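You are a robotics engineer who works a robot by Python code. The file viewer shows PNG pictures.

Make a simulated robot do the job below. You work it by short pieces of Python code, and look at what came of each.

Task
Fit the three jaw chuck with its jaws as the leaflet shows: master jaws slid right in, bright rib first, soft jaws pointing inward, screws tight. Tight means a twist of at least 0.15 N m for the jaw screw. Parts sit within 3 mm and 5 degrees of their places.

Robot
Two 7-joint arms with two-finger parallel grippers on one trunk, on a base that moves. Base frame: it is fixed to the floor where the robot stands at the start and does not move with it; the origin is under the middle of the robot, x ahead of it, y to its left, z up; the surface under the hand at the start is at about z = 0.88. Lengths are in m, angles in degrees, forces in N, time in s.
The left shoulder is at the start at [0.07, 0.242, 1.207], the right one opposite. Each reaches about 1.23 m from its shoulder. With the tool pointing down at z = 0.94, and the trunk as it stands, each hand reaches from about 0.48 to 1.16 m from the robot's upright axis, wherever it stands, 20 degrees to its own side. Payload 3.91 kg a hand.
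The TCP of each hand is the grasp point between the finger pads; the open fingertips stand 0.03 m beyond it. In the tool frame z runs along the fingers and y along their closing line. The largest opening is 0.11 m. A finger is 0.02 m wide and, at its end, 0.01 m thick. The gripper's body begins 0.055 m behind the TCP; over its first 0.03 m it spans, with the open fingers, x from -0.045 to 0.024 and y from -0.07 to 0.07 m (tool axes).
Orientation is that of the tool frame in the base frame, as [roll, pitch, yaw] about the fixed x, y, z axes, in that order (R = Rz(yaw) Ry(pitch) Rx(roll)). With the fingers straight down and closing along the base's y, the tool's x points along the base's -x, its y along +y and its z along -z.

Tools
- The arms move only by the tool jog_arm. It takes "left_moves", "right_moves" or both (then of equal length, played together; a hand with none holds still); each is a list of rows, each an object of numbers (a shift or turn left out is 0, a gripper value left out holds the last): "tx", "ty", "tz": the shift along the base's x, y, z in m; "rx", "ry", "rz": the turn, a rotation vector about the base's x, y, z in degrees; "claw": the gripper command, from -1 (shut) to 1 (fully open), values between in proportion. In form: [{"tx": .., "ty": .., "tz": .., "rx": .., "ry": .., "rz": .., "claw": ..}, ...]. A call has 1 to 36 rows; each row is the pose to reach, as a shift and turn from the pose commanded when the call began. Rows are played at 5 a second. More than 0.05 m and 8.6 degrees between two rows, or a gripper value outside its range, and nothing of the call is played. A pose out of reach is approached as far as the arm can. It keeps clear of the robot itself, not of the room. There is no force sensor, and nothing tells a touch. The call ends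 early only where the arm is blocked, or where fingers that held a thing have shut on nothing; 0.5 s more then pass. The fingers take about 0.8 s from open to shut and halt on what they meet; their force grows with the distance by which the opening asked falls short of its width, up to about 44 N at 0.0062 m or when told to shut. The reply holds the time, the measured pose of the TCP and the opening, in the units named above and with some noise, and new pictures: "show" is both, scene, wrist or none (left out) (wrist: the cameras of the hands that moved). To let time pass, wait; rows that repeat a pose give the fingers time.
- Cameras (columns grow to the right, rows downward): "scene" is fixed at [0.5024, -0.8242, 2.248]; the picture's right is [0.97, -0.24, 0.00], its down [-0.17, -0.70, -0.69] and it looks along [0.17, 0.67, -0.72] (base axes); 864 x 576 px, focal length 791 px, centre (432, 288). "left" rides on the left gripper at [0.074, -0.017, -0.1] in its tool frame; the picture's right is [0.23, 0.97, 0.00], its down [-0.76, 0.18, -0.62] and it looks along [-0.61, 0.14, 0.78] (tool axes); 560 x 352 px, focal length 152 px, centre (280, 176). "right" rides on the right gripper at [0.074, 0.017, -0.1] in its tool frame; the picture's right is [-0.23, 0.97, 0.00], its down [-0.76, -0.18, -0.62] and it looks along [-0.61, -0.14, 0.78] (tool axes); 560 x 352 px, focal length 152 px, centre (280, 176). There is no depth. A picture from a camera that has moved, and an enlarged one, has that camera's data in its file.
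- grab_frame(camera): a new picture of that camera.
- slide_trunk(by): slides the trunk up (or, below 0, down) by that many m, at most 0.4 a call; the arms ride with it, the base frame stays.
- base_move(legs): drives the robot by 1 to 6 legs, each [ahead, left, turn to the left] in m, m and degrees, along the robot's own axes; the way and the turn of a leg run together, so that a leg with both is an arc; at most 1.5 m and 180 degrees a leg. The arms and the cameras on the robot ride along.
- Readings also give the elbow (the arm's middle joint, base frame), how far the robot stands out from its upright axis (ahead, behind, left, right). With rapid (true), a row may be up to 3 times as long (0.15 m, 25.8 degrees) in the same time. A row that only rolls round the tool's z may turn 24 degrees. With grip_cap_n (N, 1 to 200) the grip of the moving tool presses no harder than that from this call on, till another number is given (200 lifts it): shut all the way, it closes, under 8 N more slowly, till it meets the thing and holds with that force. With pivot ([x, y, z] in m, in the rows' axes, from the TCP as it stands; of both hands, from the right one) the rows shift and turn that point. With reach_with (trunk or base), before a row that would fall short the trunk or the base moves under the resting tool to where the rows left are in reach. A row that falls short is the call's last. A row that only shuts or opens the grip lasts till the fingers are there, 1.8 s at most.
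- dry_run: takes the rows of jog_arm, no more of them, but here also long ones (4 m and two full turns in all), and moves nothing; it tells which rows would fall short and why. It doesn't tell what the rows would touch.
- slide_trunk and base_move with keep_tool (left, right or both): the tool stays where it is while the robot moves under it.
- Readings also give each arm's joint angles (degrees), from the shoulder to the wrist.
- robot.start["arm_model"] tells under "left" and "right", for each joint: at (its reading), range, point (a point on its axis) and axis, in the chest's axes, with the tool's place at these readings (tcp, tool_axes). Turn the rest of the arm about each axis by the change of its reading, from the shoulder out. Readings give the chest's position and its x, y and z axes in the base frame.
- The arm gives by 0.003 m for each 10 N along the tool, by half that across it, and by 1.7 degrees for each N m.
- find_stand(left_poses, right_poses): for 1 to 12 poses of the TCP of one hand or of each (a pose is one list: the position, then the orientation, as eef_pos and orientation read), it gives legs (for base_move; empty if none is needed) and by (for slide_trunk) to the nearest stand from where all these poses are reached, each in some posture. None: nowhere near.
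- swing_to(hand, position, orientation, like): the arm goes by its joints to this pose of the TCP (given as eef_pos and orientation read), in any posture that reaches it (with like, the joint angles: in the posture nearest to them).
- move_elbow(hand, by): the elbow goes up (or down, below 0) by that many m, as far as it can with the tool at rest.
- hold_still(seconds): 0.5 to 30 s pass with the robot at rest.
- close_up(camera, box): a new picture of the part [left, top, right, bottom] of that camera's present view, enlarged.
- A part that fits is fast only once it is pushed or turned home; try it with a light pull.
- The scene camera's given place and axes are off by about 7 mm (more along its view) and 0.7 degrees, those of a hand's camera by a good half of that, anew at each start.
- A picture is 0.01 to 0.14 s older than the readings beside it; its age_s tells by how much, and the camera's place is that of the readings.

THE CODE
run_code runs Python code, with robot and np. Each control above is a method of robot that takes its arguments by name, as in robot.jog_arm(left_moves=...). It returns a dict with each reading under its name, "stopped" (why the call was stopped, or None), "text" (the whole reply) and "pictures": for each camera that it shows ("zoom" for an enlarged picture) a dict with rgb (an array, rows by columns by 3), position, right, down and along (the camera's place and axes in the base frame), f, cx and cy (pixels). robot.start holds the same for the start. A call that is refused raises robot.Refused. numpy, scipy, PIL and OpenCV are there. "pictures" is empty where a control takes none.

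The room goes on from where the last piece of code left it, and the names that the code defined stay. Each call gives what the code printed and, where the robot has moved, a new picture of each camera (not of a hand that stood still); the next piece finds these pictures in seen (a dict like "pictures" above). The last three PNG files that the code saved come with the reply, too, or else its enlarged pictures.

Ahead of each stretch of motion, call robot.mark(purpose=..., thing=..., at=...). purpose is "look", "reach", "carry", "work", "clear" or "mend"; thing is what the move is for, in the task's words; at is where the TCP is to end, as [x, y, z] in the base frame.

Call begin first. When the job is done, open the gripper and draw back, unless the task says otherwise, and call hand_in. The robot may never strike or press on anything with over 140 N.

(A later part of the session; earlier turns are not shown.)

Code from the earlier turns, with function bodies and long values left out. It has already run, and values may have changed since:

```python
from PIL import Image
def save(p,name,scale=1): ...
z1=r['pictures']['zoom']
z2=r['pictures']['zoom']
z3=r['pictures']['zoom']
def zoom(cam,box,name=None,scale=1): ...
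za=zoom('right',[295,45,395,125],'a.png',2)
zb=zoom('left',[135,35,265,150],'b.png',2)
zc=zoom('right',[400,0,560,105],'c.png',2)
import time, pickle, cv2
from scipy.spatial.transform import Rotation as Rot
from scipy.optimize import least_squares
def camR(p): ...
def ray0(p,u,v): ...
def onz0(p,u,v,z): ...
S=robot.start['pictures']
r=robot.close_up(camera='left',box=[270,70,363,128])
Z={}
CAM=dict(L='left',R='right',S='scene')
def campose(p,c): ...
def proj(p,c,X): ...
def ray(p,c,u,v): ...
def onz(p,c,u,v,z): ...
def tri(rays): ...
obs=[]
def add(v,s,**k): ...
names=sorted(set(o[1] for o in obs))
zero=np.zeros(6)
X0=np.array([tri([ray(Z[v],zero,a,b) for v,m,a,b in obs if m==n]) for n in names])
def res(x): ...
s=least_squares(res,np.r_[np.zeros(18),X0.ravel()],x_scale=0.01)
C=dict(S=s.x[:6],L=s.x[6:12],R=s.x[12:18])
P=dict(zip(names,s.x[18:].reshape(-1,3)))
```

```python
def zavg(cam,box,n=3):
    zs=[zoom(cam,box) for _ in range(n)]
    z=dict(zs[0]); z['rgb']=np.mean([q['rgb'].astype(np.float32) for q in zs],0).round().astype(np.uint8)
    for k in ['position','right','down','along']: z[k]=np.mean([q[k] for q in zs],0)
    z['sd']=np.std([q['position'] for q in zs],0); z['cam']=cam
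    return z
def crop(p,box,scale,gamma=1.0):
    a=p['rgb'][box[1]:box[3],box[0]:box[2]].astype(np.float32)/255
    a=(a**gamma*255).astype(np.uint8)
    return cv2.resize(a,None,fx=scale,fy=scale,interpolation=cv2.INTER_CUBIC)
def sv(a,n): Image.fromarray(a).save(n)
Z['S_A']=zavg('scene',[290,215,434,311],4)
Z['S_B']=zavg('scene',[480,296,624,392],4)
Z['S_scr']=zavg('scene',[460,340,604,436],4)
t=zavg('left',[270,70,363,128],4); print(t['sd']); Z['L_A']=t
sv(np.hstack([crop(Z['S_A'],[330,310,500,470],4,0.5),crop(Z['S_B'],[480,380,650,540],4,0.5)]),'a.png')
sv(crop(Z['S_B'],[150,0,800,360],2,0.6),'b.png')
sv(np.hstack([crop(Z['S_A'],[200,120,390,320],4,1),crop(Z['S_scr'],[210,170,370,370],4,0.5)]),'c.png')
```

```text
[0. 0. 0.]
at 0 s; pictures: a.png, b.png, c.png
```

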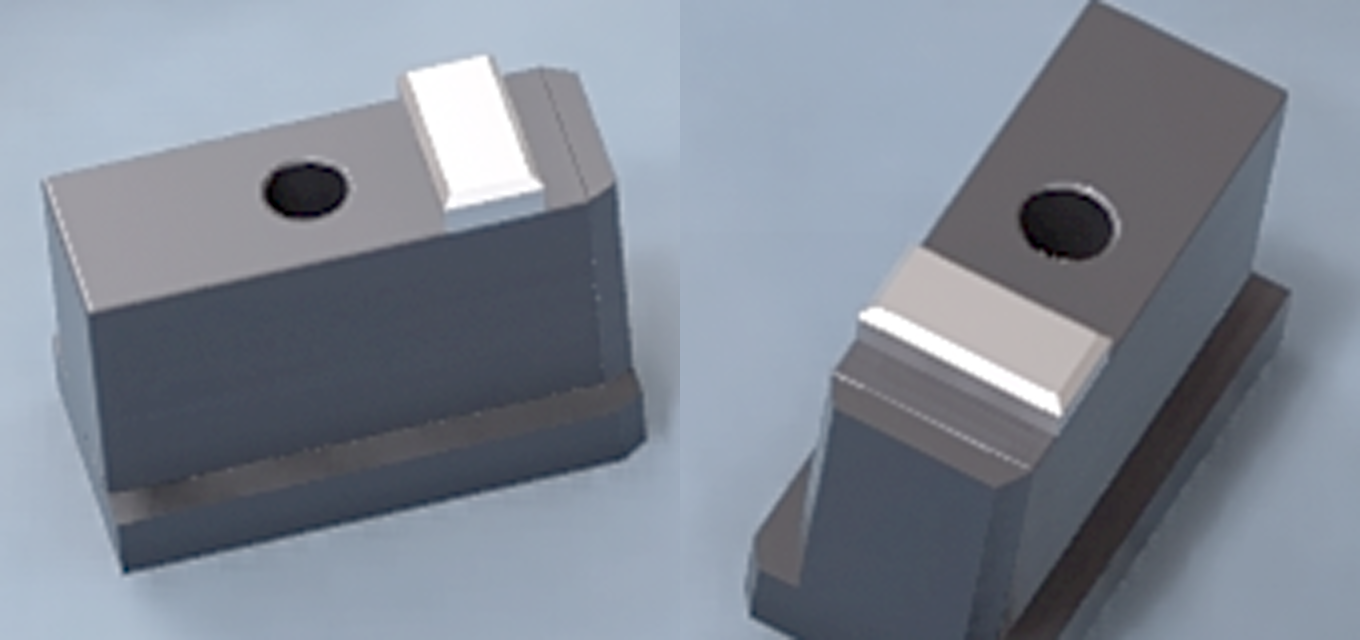

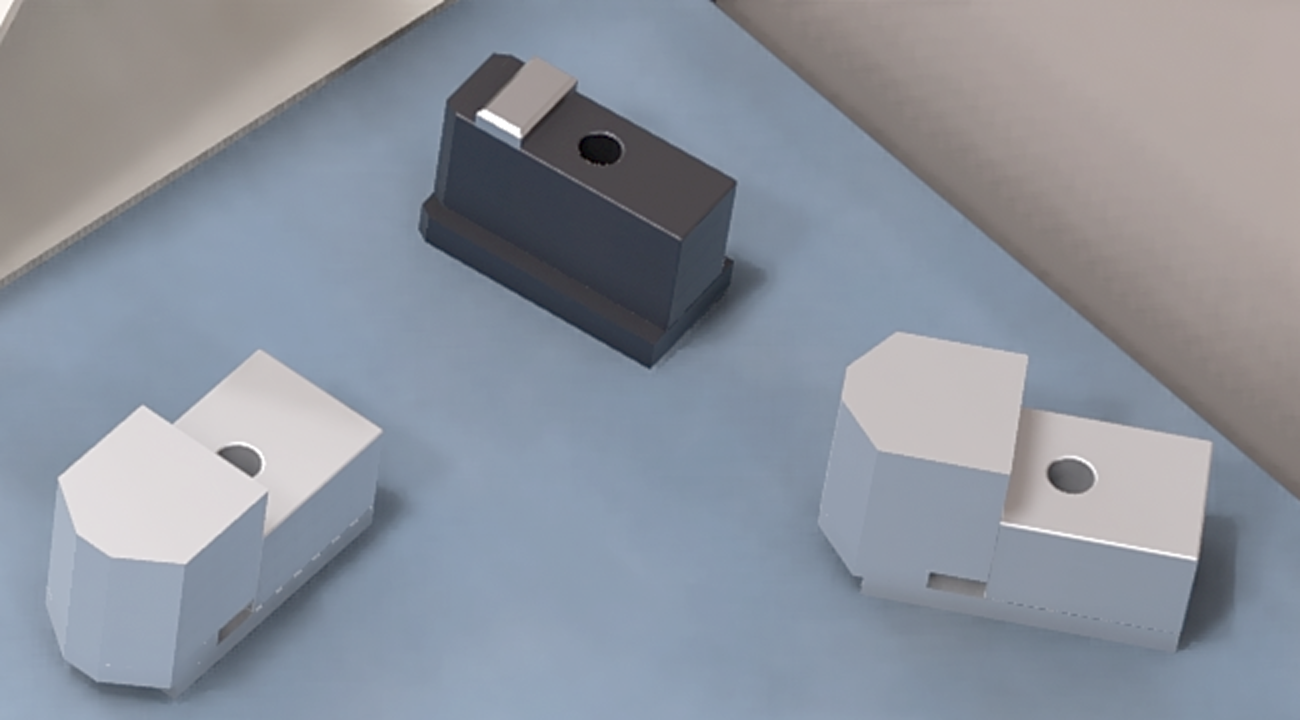

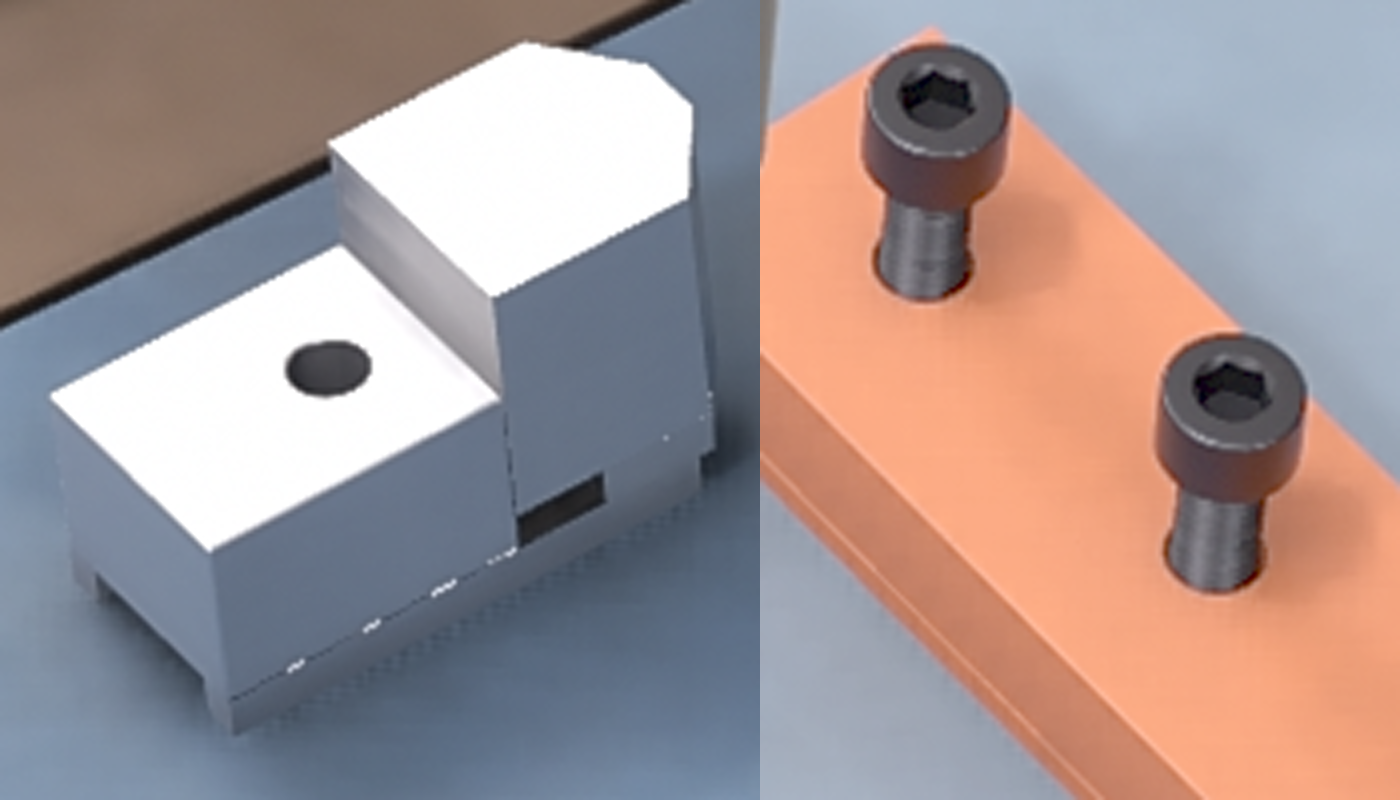

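```python
lib=r'''
from scipy.ndimage import map_coordinates, gaussian_filter
def seg(a,b,n): 
    a=np.array(a,float);b=np.array(b,float);t=((np.arange(n)+1)/(n+1))[:,None]
    return a+(b-a)*t, np.tile((b-a)/max(np.linalg.norm(b-a),1e-9),(n,1))
def arc(c,r,a0,a1,n):
    a=a0+(a1-a0)*(np.arange(n)+.5)/n
    return np.c_[c[0]+r*np.cos(a),c[1]+r*np.sin(a),np.full(n,c[2])],np.c_[-np.sin(a),np.cos(a),np.zeros(n)]
def rect(x0,x1,y0,y1): return [(x0,y0),(x1,y0),(x1,y1),(x0,y1)]
def ngon(r,n=32,c=(0,0)): return [(c[0]+r*np.cos(a),c[1]+r*np.sin(a)) for a in np.arange(n)*2*np.pi/n]
def ring(poly,z,ns): return [seg((*poly[i],z),(*poly[(i+1)%len(poly)],z),ns[i]) for i in range(len(poly)) if ns[i]]
def verts(poly,z0,z1,ns): return [seg((*poly[i],z0),(*poly[i],z1),ns[i]) for i in range(len(poly)) if ns[i]]
def pack(E,S): return np.vstack([e[0] for e in E]),np.vstack([e[1] for e in E]),S
def m_master(d,eye=None):
    xr,xf,w,H,W,hf,cl,cw,r0,r1,rh,hr=d
    def pl(w): return [(-xr,-w),(xf-cl,-w),(xf,-w+cw),(xf,w-cw),(xf-cl,w),(-xr,w)]
    E=ring(pl(w),H,[24,2,8,2,24,10])+verts(pl(w),hf,H,[10,8,8,8,8,10])+ring(pl(W),hf,[20,2,0,2,20,0])+ring(pl(W),0,[20,2,10,2,20,12])+verts(pl(W),0,hf,[3]*6)+ring(pl(w),hf,[16,0,0,0,16,0])
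    E+=[seg((r0,-w,H+rh-1),(r0,w,H+rh-1),8),seg((r1,-w,H+rh-1),(r1,w,H+rh-1),8),seg((r0,-w,H),(r0,w,H),8),seg((r1,-w,H),(r1,w,H),8),arc((0,0,H),hr,0,2*np.pi,16)]
    return pack(E,[(pl(w),0,H),(pl(W),0,hf),(rect(r0,r1,-w,w),H-1,H+rh-1),(rect(r0+1,r1-1,-w+1,w-1),H,H+rh)])
def m_soft(d,eye=None):
    xr,xs,xh,xn,w,nw,h1,h2,lh,lw,hr,c1,ch=d
    lo=rect(-xr,xs,-w,w); hi=[(xs,-w),(xh,-w),(xn,-nw),(xn,nw),(xh,w),(xs,w)]
    E=ring(lo,h1,[16,12,16,14])+ring(hi,h2,[12,7,4,7,12,14])+verts(lo,0,h1,[10,0,0,10])+verts(hi,lh,h2,[0,12,12,12,12,0])+verts(hi,h1,h2,[5,0,0,0,0,5])
    E+=[seg((-xr,s*w,0),(xh,s*w,0),16) for s in(-1,1)]+ring(hi,lh,[0,5,3,5,0,0])+[seg((-xr,-lw,lh),(-xr,lw,lh),8)]+[seg((-xr,s*lw,2),(-xr,s*lw,lh),2) for s in(-1,1)]
    E+=[seg((c1,s*w,lh),(c1,s*w,ch),2) for s in(-1,1)]+[seg((xs,s*w,z),(c1,s*w,z),4) for s in(-1,1) for z in (lh,ch)]+[arc((0,0,h1),hr,0,2*np.pi,16)]
    return pack(E,[(rect(-xr,xh,-w,w),lh,h1),(hi,lh,h2),(rect(-xr,xh,-w,-lw),0,h1),(rect(-xr,xh,lw,w),0,h1)])
def m_chuck(d,eye=None):
    R,ro,ri,w,dp,W,lt,hb,hz=d
    E=[arc((0,0,hz),ro,0,2*np.pi,48),arc((0,0,hz),ri,0,2*np.pi,32)];S=[(ngon(R,48),-hb,-dp),(ngon(ro),-dp-1,hz)]
    for k in range(3):
        a=k*2*np.pi/3;Rz=Rot.from_rotvec([0,0,a]).as_matrix();b=np.arcsin(w/R);B=np.arcsin(W/R);xo=R*np.cos(b);xi=np.sqrt(ro*ro-w*w);Xo=R*np.cos(B)
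        e=[arc((0,0,0),R,b+.02,2*np.pi/3-b-.02,40),arc((0,0,-dp),R,-B,B,12)]
        for s in(-1,1): e+=[seg((xi,s*w,0),(xo,s*w,0),24),seg((xi,s*w,-lt),(xo,s*w,-lt),12),seg((xo,s*w,0),(xo,s*w,-lt),5),seg((Xo,s*W,-lt),(Xo,s*W,-dp),3)]
        E+=[(p@Rz.T,t@Rz.T) for p,t in e]
        for ww,bb,z0,z1 in((w,b,-lt,0),(W,B,-dp-1,0)):
            pl=[(ww/np.tan(np.pi/3),ww)]+[(R*np.cos(t),R*np.sin(t)) for t in np.linspace(bb,2*np.pi/3-bb,14)]
            S.append(([tuple(Rz[:2,:2]@q) for q in pl],z0,z1))
    return pack(E,S)
def m_screw(d,eye=None):
    r,h,rs,L=d
    a=np.arctan2(eye[1],eye[0]); dd=np.hypot(eye[0],eye[1])
    E=[arc((0,0,-0.3),r-0.15,a+np.pi/2,a+1.5*np.pi,14),arc((0,0,-h),r,a-np.pi/2,a+np.pi/2,14)]
    for s in(-1,1):
        for rr,z0,z1,n in((r,-.5,-h,5),(rs,-h,-h-L,14)):
            t=a+s*np.arccos(min(1,rr/dd)); E.append(seg((rr*np.cos(t),rr*np.sin(t),z0),(rr*np.cos(t),rr*np.sin(t),z1),n))
    return pack(E,[(ngon(r),-h,-.3),(ngon(rs),-h-L,-1)])
MOD=dict(master=m_master,soft=m_soft,chuck=m_chuck,screw=m_screw)
def hidden(Pm,eye,Sol,eps=0.12):
    D=eye-Pm; hid=np.zeros(len(Pm),bool)
    for poly,z0,z1 in Sol:
        q=np.array(poly);e=np.roll(q,-1,0)-q;n=np.c_[e[:,1],-e[:,0]];n/=np.linalg.norm(n,axis=1)[:,None]
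        N=np.vstack([np.c_[n,np.zeros(len(n))],[0,0,1],[0,0,-1]]);b=np.r_[(n*q).sum(1),z1,-z0]-eps
        num=b-Pm@N.T;den=D@N.T;den[abs(den)<1e-12]=1e-12;t=num/den
        t0=np.maximum(np.where(den<0,t,-np.inf).max(1),0);t1=np.minimum(np.where(den>0,t,np.inf).min(1),1)
        hid|=t0<t1
    return hid
def eul(e): return Rot.from_euler('xyz',e,degrees=True).as_matrix()
def vpose(v,Q=None):
    Q=Q or PAR; p=Z[v]
    if 'R0' not in p:
        U,_,Vt=np.linalg.svd(camR(p)); p['R0']=U@Vt
    R=p['R0'];o=np.array(p['position'])*1000;c=Q['cam_'+p['cam']]
    o=o+R@c[:3];R=R@Rot.from_rotvec(np.radians(c[3:6])).as_matrix()
    if p.get('st') is not None and 'st_'+p['st'] in Q:
        n=Q['st_'+p['st']];dR=Rot.from_rotvec(np.radians(n[3:])).as_matrix();t=ST[p['st']][0]
        o=t+n[:3]+dR@(o-t);R=dR@R
    return o,R
def tpose(st,Q=None):
    Q=Q or PAR; t,R=ST[st]; n=Q.get('st_'+st,np.zeros(6))
    return t+n[:3],Rot.from_rotvec(np.radians(n[3:])).as_matrix()@R
def opose(ob,v=None,Q=None):
    Q=Q or PAR; q=Q[ob];t=q[:3];R=eul(q[3:6])
    if OBJ[ob].get('hand'):
        tt,tR=tpose(Z[v]['hold'] if v in Z else v,Q); return tt+tR@t,tR@R
    return t,R
def pj(v,X,Q=None):
    o,R=vpose(v,Q);p=Z[v];q=(np.atleast_2d(X)-o)@R;z=np.maximum(q[:,2],1e-3)
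    return np.c_[p['cx']+p['f']*q[:,0]/z,p['cy']+p['f']*q[:,1]/z]
def vray(v,u,w):
    o,R=vpose(v);p=Z[v];d=R@np.array([(u-p['cx'])/p['f'],(w-p['cy'])/p['f'],1.]);return o,d/np.linalg.norm(d)
def vz(v,u,w,z):
    o,d=vray(v,u,w);return o+d*(z-o[2])/d[2]
def wpts(v,ob,Q=None):
    Q=Q or PAR;t,R=opose(ob,v,Q);o,_=vpose(v,Q);m=OBJ[ob]['m'];eye=(o-t)@R
    key=(m,Q['d_'+m].tobytes())
    if m=='screw': Pm,T,Sol=MOD[m](Q['d_'+m],eye)
    else:
        if key not in _MC:
            if len(_MC)>300:_MC.clear()
            _MC[key]=MOD[m](Q['d_'+m],eye)
        Pm,T,Sol=_MC[key]
    return t+Pm@R.T,T@R.T,Sol,t,R
_MC={}
def visible(v,ob,others=()):
    X,T,Sol,t,R=wpts(v,ob);o,Rc=vpose(v)
    hid=hidden((X-t)@R,(o-t)@R,Sol)|(((X-o)@Rc)[:,2]<10)
    for b in others:
        if b==ob: continue
        _,_,S2,t2,R2=wpts(v,b);hid|=hidden((X-t2)@R2,(o-t2)@R2,S2,eps=-0.3)
    if 'zmin' in OBJ[ob]: hid|=((X-t)@R)[:,2]<OBJ[ob]['zmin']
    uv=pj(v,X);h,w=Z[v]['rgb'].shape[:2];hid|=(uv[:,0]<5)|(uv[:,1]<5)|(uv[:,0]>w-6)|(uv[:,1]>h-6)
    if Z[v].get('hold'):
        tt,tR=tpose(Z[v]['hold']); hid|=hidden((X-tt)@tR,(o-tt)@tR,grip_solids(OPEN[Z[v]['hold']]),eps=-0.7)
    if 'mask' in Z[v]:
        i=np.where(~hid)[0];hid[i]|=Z[v]['mask'][uv[i,1].astype(int),uv[i,0].astype(int)]>0
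    return X,T,uv,~hid
def grip_solids(op):
    h=op/2
    return [(rect(-11,11,h,h+14),-60,30),(rect(-11,11,-h-14,-h),-60,30),(rect(-45,24,-70,70),-200,-55)]
def match(v,ob,rng,others=(),thr=3.0):
    X,T,uv,vis=visible(v,ob,others);p=Z[v]
    if 'g' not in p: p['g']=[gaussian_filter((p['rgb'][:,:,c]/255.).astype(np.float32)**0.75*255,0.6) for c in range(3)]
    tg=pj(v,X+T*0.2)-uv;L=np.linalg.norm(tg,axis=1);i=np.where(vis&(L>1e-4))[0]
    if len(i)==0: return None
    tg=tg[i]/L[i,None];n=np.c_[-tg[:,1],tg[:,0]];s=np.arange(-rng-1,rng+1.01,0.5)
    G=uv[i][:,None,None,:]+n[:,None,None,:]*s[None,:,None,None]+tg[:,None,None,:]*np.arange(-2,2.1,1)[None,None,:,None]-0.5
    pr=np.stack([map_coordinates(g,[G[...,1],G[...,0]],order=1,mode='nearest').mean(2) for g in p['g']],-1)
    g=np.sqrt(((pr[:,2:]-pr[:,:-2])**2).mean(-1));ss=s[1:-1]
    pk=(g[:,1:-1]>=g[:,:-2])&(g[:,1:-1]>=g[:,2:])&(g[:,1:-1]>thr)
    sc=np.where(pk,g[:,1:-1]**0.7*np.exp(-0.5*(ss[1:-1]/(0.6*rng))**2),0);k=sc.argmax(1)+1;ok=sc.max(1)>0;a=np.arange(len(i))
    y0,y1,y2=g[a,k-1],g[a,k],g[a,k+1];off=ss[k]+0.25*(y0-y2)/np.minimum(y0-2*y1+y2,-1e-6)
    tgt=uv[i]+n*off[:,None]
    return dict(v=v,ob=ob,i=i[ok],tgt=tgt[ok],n=n[ok],w=np.clip(y1[ok]/12,0.3,1))
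def fit(pairs,free,rngs=(6,4,2.5,2),extra=None,sig=0.6,verbose=True):
    # pairs: {view:[objects]}; free: {param:indices}
    keys=[(k,j) for k,ix in free.items() for j in ix]
    def mk(x):
        Q={k:(a.copy() if k in free else a) for k,a in PAR.items()}
        for (k,j),val in zip(keys,x): Q[k][j]=val
        return Q
    def rm(m,Q): return ((pj(m['v'],wpts(m['v'],m['ob'],Q)[0][m['i']],Q)-m['tgt'])*m['n']).sum(1)*m['w']/sig
    def dep(m): p=Z[m['v']]; return {m['ob'],'d_'+OBJ[m['ob']]['m'],'cam_'+p['cam'],'st_'+str(p.get('st')),'st_'+str(p.get('hold'))}
    x=np.array([PAR[k][j] for k,j in keys],float)
    x0=np.array([PRI[k][0][j] if k in PRI else PAR[k][j] for k,j in keys]);s0=np.array([PRI[k][1][j] if k in PRI else 10. for k,j in keys])
    for rng in rngs:
        M=[match(v,ob,rng,obs_) for v,obs_ in pairs.items() for ob in obs_];M=[m for m in M if m is not None and len(m['i'])]
        for it in range(3):
            Q=mk(x);Qs=[]
            for c in range(len(x)):
                y=x.copy();y[c]+=1e-3;Qs.append(mk(y))
            H=np.diag(1/s0**2);g=(x-x0)/s0**2
            for m in M:
                r=rm(m,Q);d=dep(m);cs=[c for c,(k,j) in enumerate(keys) if k in d];m['r']=r
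                if not cs: continue
                J=np.stack([(rm(m,Qs[c])-r)/1e-3 for c in cs],1);w=1/(1+(r/max(1,rng/2.5))**2)
                H[np.ix_(cs,cs)]+=J.T@(J*w[:,None]);g[cs]+=J.T@(w*r)
            if extra:
                r=extra(Q);J=np.stack([(extra(q)-r)/1e-3 for q in Qs],1);H+=J.T@J;g+=J.T@r
            x=x-np.linalg.solve(H,g)
        PAR.update(mk(x))
    sd=np.sqrt(np.diag(np.linalg.inv(H)))
    if verbose:
        if verbose>1: print('; '.join('%s/%s n%d %.2f'%(m['v'],m['ob'],len(m['i']),np.median(abs(m['r']/m['w']))*sig) for m in M))
        else: print('n',sum(len(m['i']) for m in M),'med px %.2f'%(np.median(np.concatenate([abs(m['r']/m['w']) for m in M]))*sig))
        for k in free: print(k,np.round(PAR[k],2),'sd',np.round([s for (kk,j),s in zip(keys,sd) if kk==k],2))
    return M
def overlay(v,obs_,scale=2,gamma=0.7,box=None):
    p=Z[v];h,w=p['rgb'].shape[:2];box=box or [0,0,w,h];a=crop(p,box,scale,gamma).copy()
    for ob in obs_:
        X,T,uv,vis=visible(v,ob,obs_)
        for u in uv[vis]: cv2.circle(a,(int(((u[0]-box[0])*scale-.5)*16),int(((u[1]-box[1])*scale-.5)*16)),20,(255,0,0) if OBJ[ob]['m']!='master' else (0,255,0),-1,cv2.LINE_AA,4)
    return a
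'''
open('lib.py','w').write(lib); exec(lib)
for v in Z: Z[v]['cam']=CAM[v[0]]
ST={};OPEN={}
PAR={'cam_'+CAM[k]:np.r_[c[:3]*1000,np.degrees(c[3:])] for k,c in C.items()}
PRI={'cam_scene':(np.zeros(6),np.r_[5,5,10,.5,.5,.5]),'cam_left':(np.zeros(6),np.r_[3,3,4,.3,.3,.3]),'cam_right':(np.zeros(6),np.r_[3,3,4,.3,.3,.3])}
PAR['d_master']=np.array([24,31,10,34,14,8,4,2,12.5,22.5,4,4.3]);PAR['d_soft']=np.array([24,12,36,44,15,4,26,40,6,10.5,4.5,23.5,11.]);PAR['d_chuck']=np.array([80,25,16,10.5,22,14.5,13,73,0.]);PAR['d_screw']=np.array([6.5,8,4,30.])
for k in ['d_master','d_soft','d_chuck','d_screw']: PRI[k]=(PAR[k].copy(),np.full(len(PAR[k]),2.))
OBJ={}
def newobj(n,m,pose,**k): OBJ[n]=dict(m=m,**k); PAR[n]=np.array(pose,float)
def ang(d): return np.degrees(np.arctan2(d[1],d[0]))
newobj('chuck','chuck',[707,289.2,966,0,0,82.6])
newobj('mA','master',[648.3,500.4,881.3,0,0,3.5]); newobj('sA','soft',[614.5,603.6,881.3,0,0,25])
def init2(n,m,v,hole,rear,h,off=(150,0),s=2):
    a=vz(v,off[0]+hole[0]/s,off[1]+hole[1]/s,881.3+h);b=vz(v,off[0]+rear[0]/s,off[1]+rear[1]/s,881.3+h); newobj(n,m,[a[0],a[1],881.3,0,0,ang(a-b)])
init2('mB','master','S_B',(601,148),(708,210),34); init2('sB','soft','S_B',(240,461),(321,390),26); init2('sC','soft','S_B',(1072,474),(1204,499),26)
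init2('mC','master','S_B',(1070-680,222),(1190-680,47),34,(480,380),4)
m=np.zeros((576,864),np.uint8); cv2.fillPoly(m,[np.array([(405,320),(490,292),(620,290),(625,200),(645,60),(730,0),(864,0),(864,576),(590,576),(590,420),(470,455),(400,410)])],1); Z['S_ch']['mask']=m
m=np.zeros((352,560),np.uint8); cv2.fillPoly(m,[np.array([(220,352),(300,288),(350,290),(350,352)])],1); Z['L_ch']['mask']=m
pairs0={'S_A':['mA','sA'],'L_A':['mA','sA'],'S_B':['mB','mC','sB','sC'],'S_ch':['chuck'],'L_ch':['chuck'],'R_ch':['chuck']}
parts=['mA','sA','mB','sB','mC','sC']
fit(pairs0,{**{k:[0,1,5] for k in parts},'chuck':[0,1,2,5]},rngs=(8,5,3),verbose=0)
PAR['table']=np.array([881.3])
ex=lambda Q:np.array([(Q[k][2]-Q['table'][0])/0.03 for k in parts])
M=fit(pairs0,{**{k:[0,1,2,5] for k in parts+['chuck']},'table':[0],'cam_scene':range(6),'cam_left':range(6),'cam_right':range(6),'d_master':range(12),'d_soft':range(13),'d_chuck':[0,1,2,3,4,5,6,8]},rngs=(5,3,2,2),extra=ex,verbose=2)
sv(overlay('S_B',pairs0['S_B'],2,box=[150,0,800,560]),'a.png');sv(overlay('S_ch',['chuck'],2,box=[150,0,700,450]),'b.png');sv(overlay('L_A',['mA','sA'],2.5),'c.png')
```

```text
S_A/mA n209 0.13; S_A/sA n210 0.12; L_A/mA n220 0.19; L_A/sA n198 0.14; S_B/mB n192 0.27; S_B/mC n235 0.19; S_B/sB n195 0.13; S_B/sC n199 0.11; S_ch/chuck n390 0.11; L_ch/chuck n410 0.07; R_ch/chuck n319 0.15
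mA [649.06 502.36 882.53   0.     0.     3.58] sd [2.19 2.21 2.39 0.17]
sA [615.28 605.45 882.52   0.     0.    24.63] sd [2.35 2.48 2.39 0.17]
mB [1067.27  283.66  882.52    0.      0.    126.5 ] sd [2.46 2.13 2.39 0.2 ]
sB [ 977.68  231.67  882.52    0.      0.   -147.34] sd [2.23 1.99 2.39 0.17]
mC [1050.6   108.39  882.52    0.      0.   -137.78] sd [2.36 2.08 2.39 0.16]
sC [1126.38  190.67  882.52    0.      0.    151.84] sd [2.56 2.17 2.39 0.19]
chuck [707.98 291.6  965.85   0.     0.    82.53] sd [1.97 1.85 2.22 0.15]
table [882.52] sd [2.39]
cam_scene [  3.64   2.43 -11.08   0.3   -0.12   0.2 ] sd [3.08 2.01 6.08 0.03 0.1  0.11]
cam_left [-1.51 -0.85 -0.64 -0.37 -0.16  0.15] sd [2.16 1.92 2.26 0.06 0.1  0.12]
cam_right [ 2.44 -1.44 -0.66  0.01  0.1   0.05] sd [2.12 1.86 2.17 0.07 0.11 0.12]
d_master [24.73 29.87  9.86 33.38 13.97  7.22  3.33  1.9  11.96 21.87  4.09  4.11] sd [0.11 0.13 0.04 0.15 0.06 0.12 0.1  0.06 0.08 0.11 0.09 0.04]
d_soft [24.74 11.42 35.91 43.92 14.94  3.95 26.41 40.68  4.99 10.22  4.32 22.19  9.64] sd [0.11 0.07 0.16 0.18 0.06 0.09 0.14 0.19 0.12 0.2  0.04 0.15 0.15]
d_chuck [79.51 24.84 15.74 10.24 21.93 14.26 13.97 73.    0.19] sd [0.31 0.1  0.07 0.04 0.13 0.16 0.09 0.04]
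at 0 s; pictures: a.png, b.png, c.png
```

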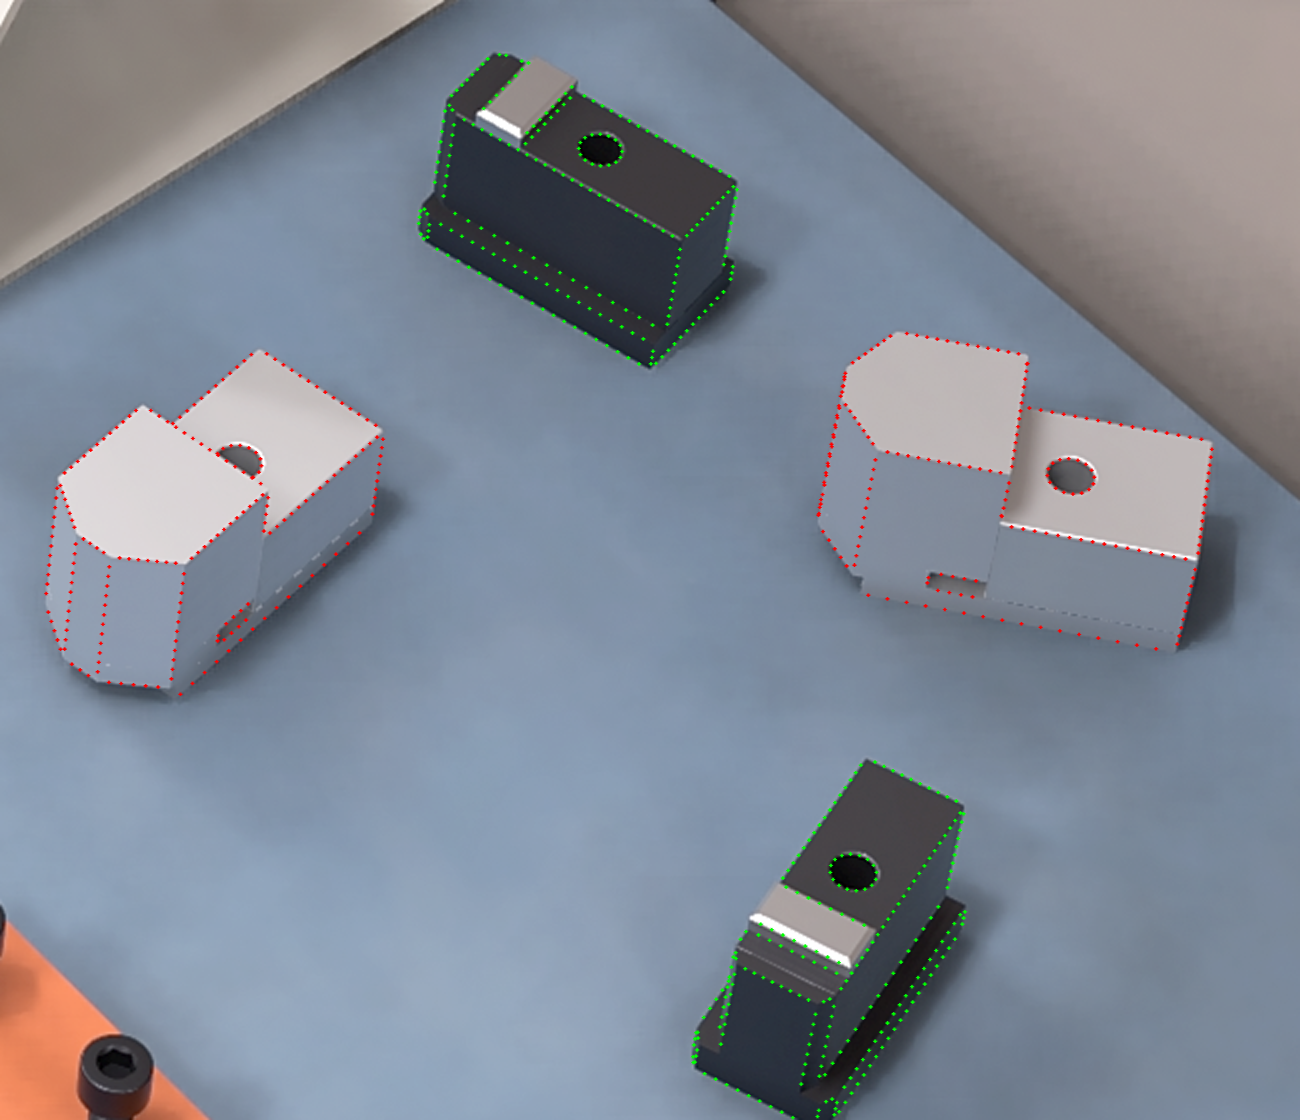

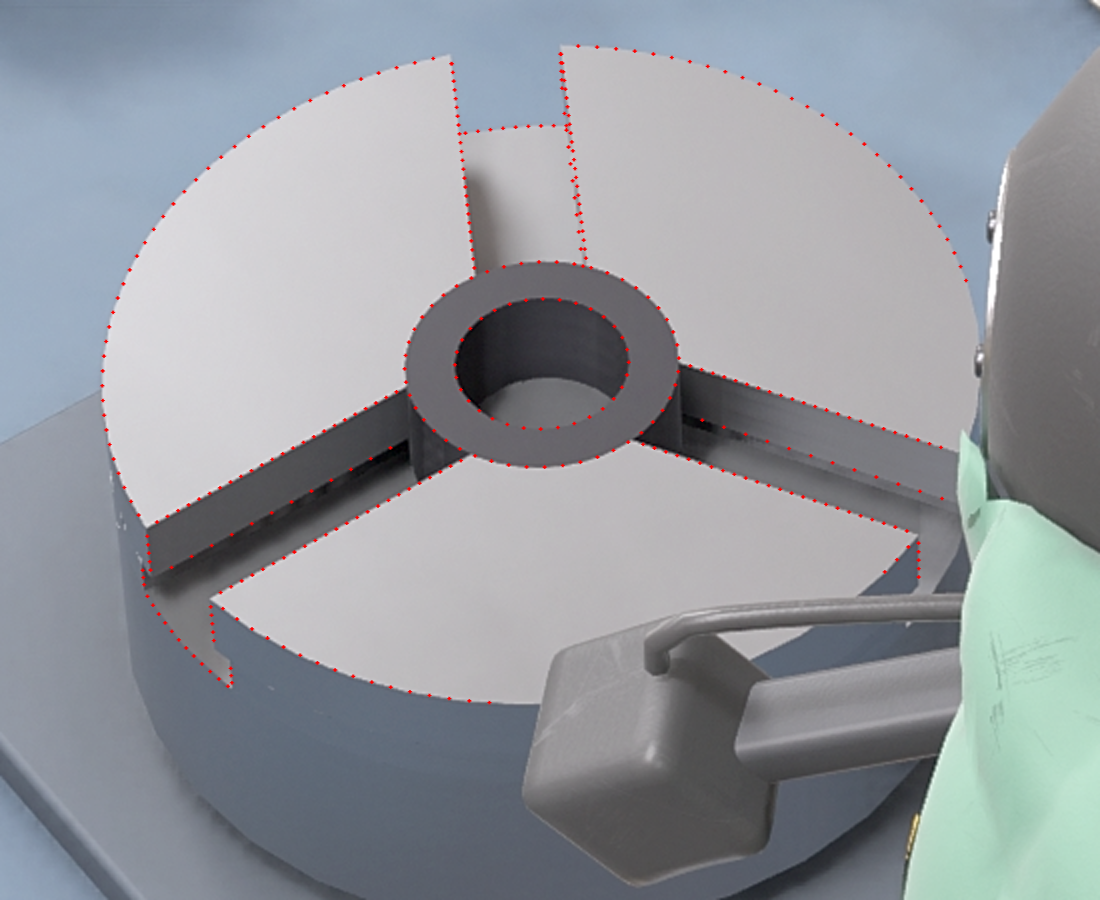

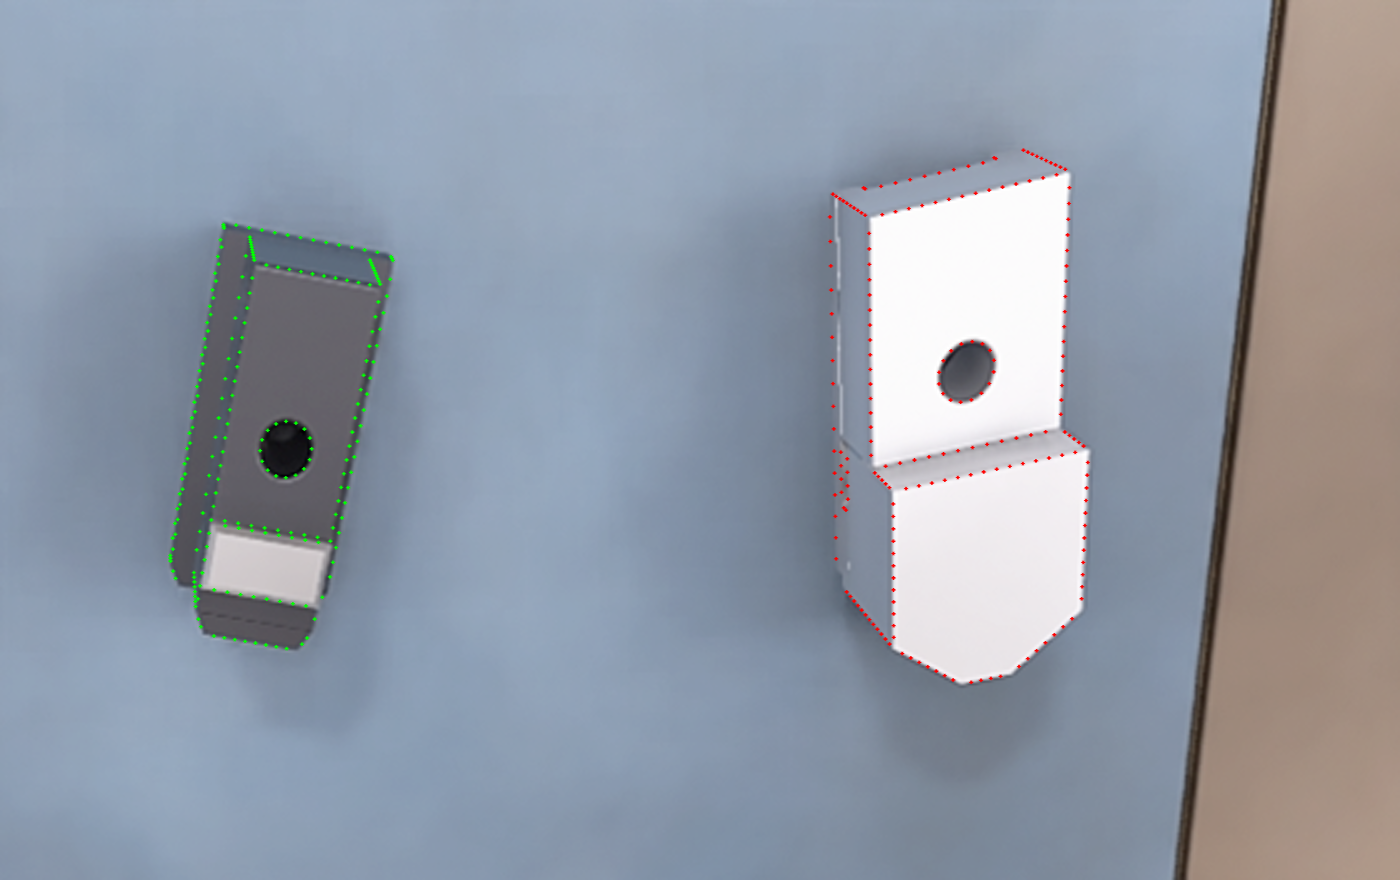

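```python
for k,c in CAM.items():
    fs=[robot.grab_frame(camera=c)['pictures'][c] for _ in range(4)]
    p=dict(fs[0]);p['rgb']=np.mean([f['rgb'] for f in fs],0).round().astype(np.uint8);p['cam']=c;Z[k+'_full0']=p
Z['S_hand0']=zavg('scene',[270,120,414,216],3)
Z['L_fing0']=zavg('left',[120,100,400,276],3)
Z['R_wall']=zavg('right',[330,100,560,245],3)
sv(crop(Z['S_hand0'],[100,0,700,576],2,0.7),'a.png');sv(crop(Z['L_fing0'],[0,0,560,352],2.5,0.8),'b.png');sv(crop(Z['R_wall'],[0,0,560,352],2,0.8),'c.png')
```

```text
at 0 s; pictures: a.png, b.png, c.png
```

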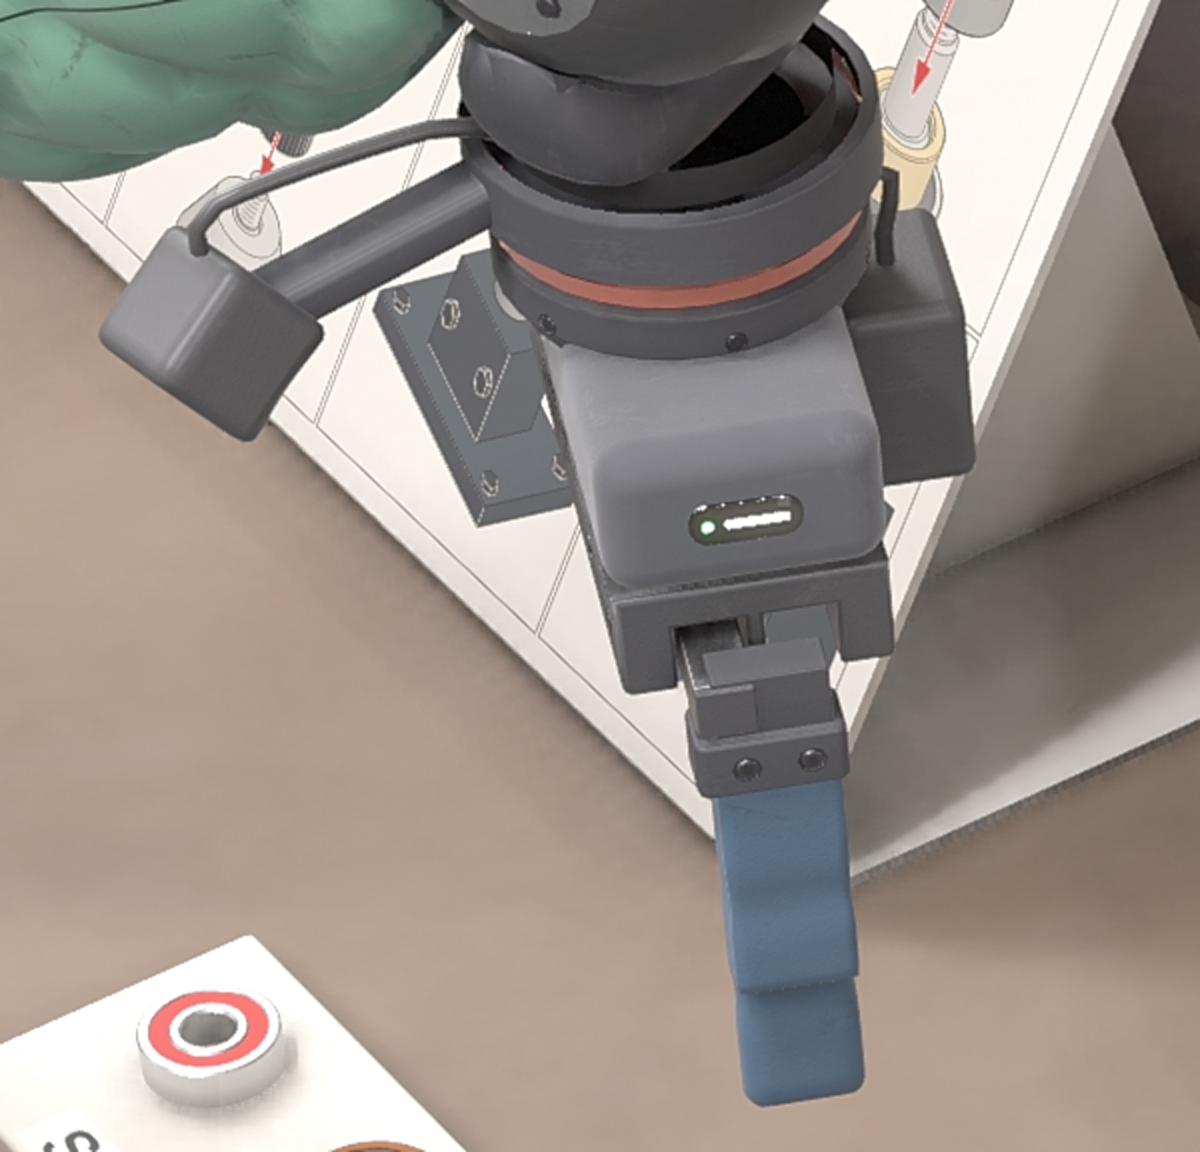

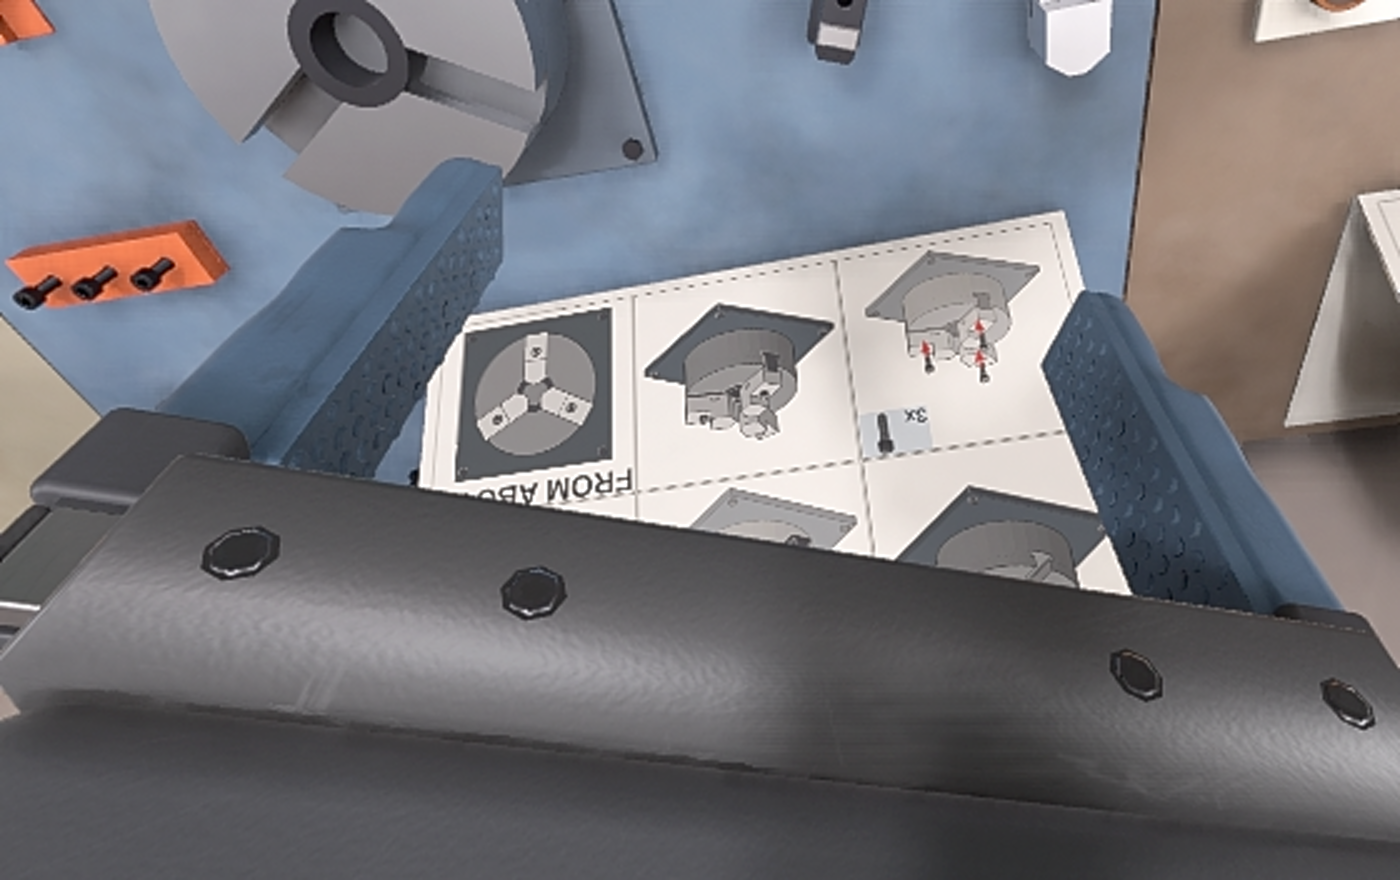

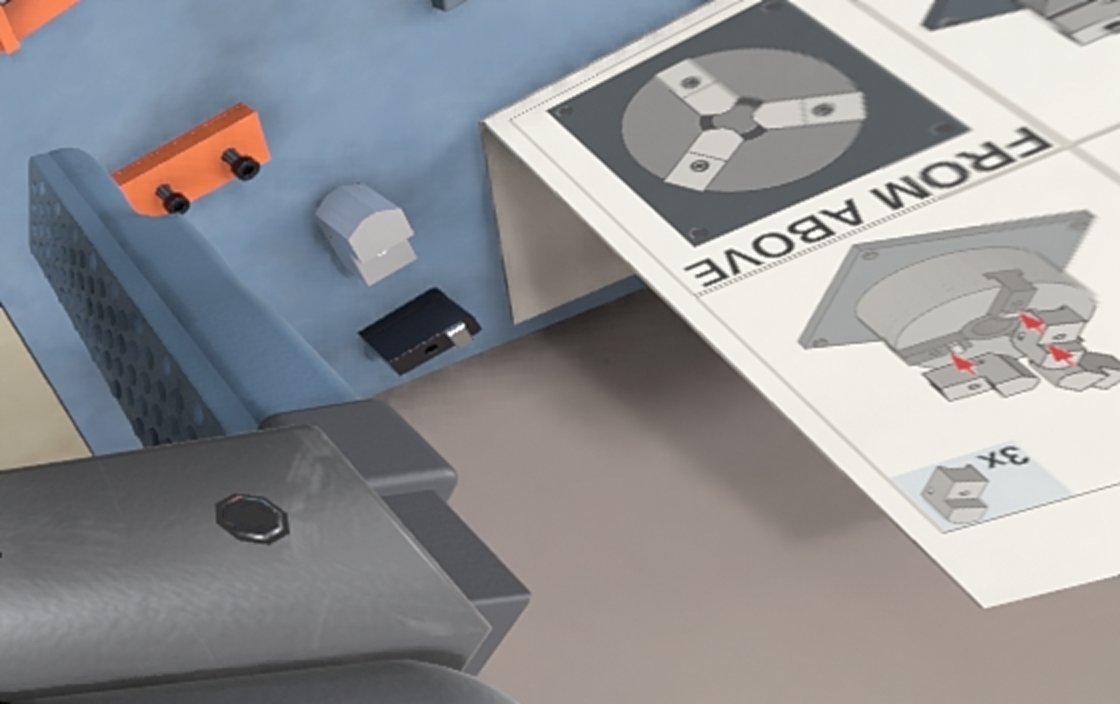

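```python
zt=PAR['table'][0]
TR=tri([vray('R_wall',984/2,607/2),vray('S_leaf',670,275)]);print('leaf TR',TR)
BR=vz('R_wall',482/2,122/2,zt+2);print('BR',BR)
SR=vz('S_leaf',676,493,zt+2);print('standR',SR,vz('R_wall',514/2,323/2,zt+2))
BL=vz('S_leaf',192,323,zt+2);TL=vz('S_leaf',322,20,TR[2]);print('BL,TL',BL,TL)
e1=vz('S_B',150+715/2,0,zt);e2=vz('S_B',800,499/2,zt);print(e1,e2,ang(e2-e1))
e0=vz('S_full0',243,22,zt);print(e0,ang(e2-e0))
an=np.radians(ang(e2-e0)+90);nw=np.array([np.cos(an),np.sin(an),0]);tw=np.array([-nw[1],nw[0],0]);print('edge n',e1@nw,e2@nw,'TR',TR@nw,TR@tw,'BR',BR@nw,BR@tw,'SR',SR@nw,SR@tw)
for k in parts+['chuck']: print(k,PAR[k][:3]@nw,PAR[k][:3]@tw)
# plane sweep pictures of the wall
def wallimg(v,d,t0=-400,t1=900,z0=880,z1=1500,st=4):
    T,H=np.meshgrid(np.arange(t1,t0,-st),np.arange(z1,z0,-st));X=d*nw+T.reshape(-1,1)*tw+H.reshape(-1,1)*np.array([0,0,1.]);uv=pj(v,X).reshape(*T.shape,2).astype(np.float32)-.5
    return cv2.remap(Z[v]['rgb'],uv[...,0],uv[...,1],cv2.INTER_LINEAR)
rows=[]
for dd in (0,40,80,120):
    rows.append(np.hstack([wallimg(v,e1@nw+dd) for v in('S_full0','R_full0','L_full0')]))
sv(cv2.resize(np.vstack(rows),None,fx=1.4,fy=1.4),'a.png')
Z['S_corner']=zavg('scene',[0,0,330,220],2);sv(crop(Z['S_corner'],[0,0,864,576],1.5,0.6),'b.png')
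sv(crop(Z['R_full0'],[0,0,560,352],2.5,0.8),'c.png')
```

```text
leaf TR [1048.3333  348.3487 1145.5153]
BR [914.3201 287.1024 884.5234]
standR [1087.5363  365.8502  884.5234] [1085.6719  364.2767  884.5234]
BL,TL [739.844  670.8355 884.5234] [ 876.0607  728.6005 1145.5153]
[1117.2834  343.9767  882.5234] [1178.3798  194.9462  882.5234] -67.70836624876746
[ 483.3925 1887.4453  882.5234] -67.67558208619366
edge n 1164.2003234987596 1164.1081618211444 TR 1102.078968025641 -75.97058035339236 BR 954.8458612395001 -81.72142583766055 SR 1144.9915924722486 -74.67217573816856
mA 791.2332766493131 218.15891541032013
sA 799.1415284501393 326.360777517155
mB 1095.0251875671468 -143.00500971524187
sB 992.4024988411818 -157.0674617983082
mC 1013.0213310156063 -298.8070194998737
sC 1114.3826853209334 -251.47367495077842
chuck 765.6769307289434 0.819396915921807
at 0 s; pictures: a.png, b.png, c.png
```

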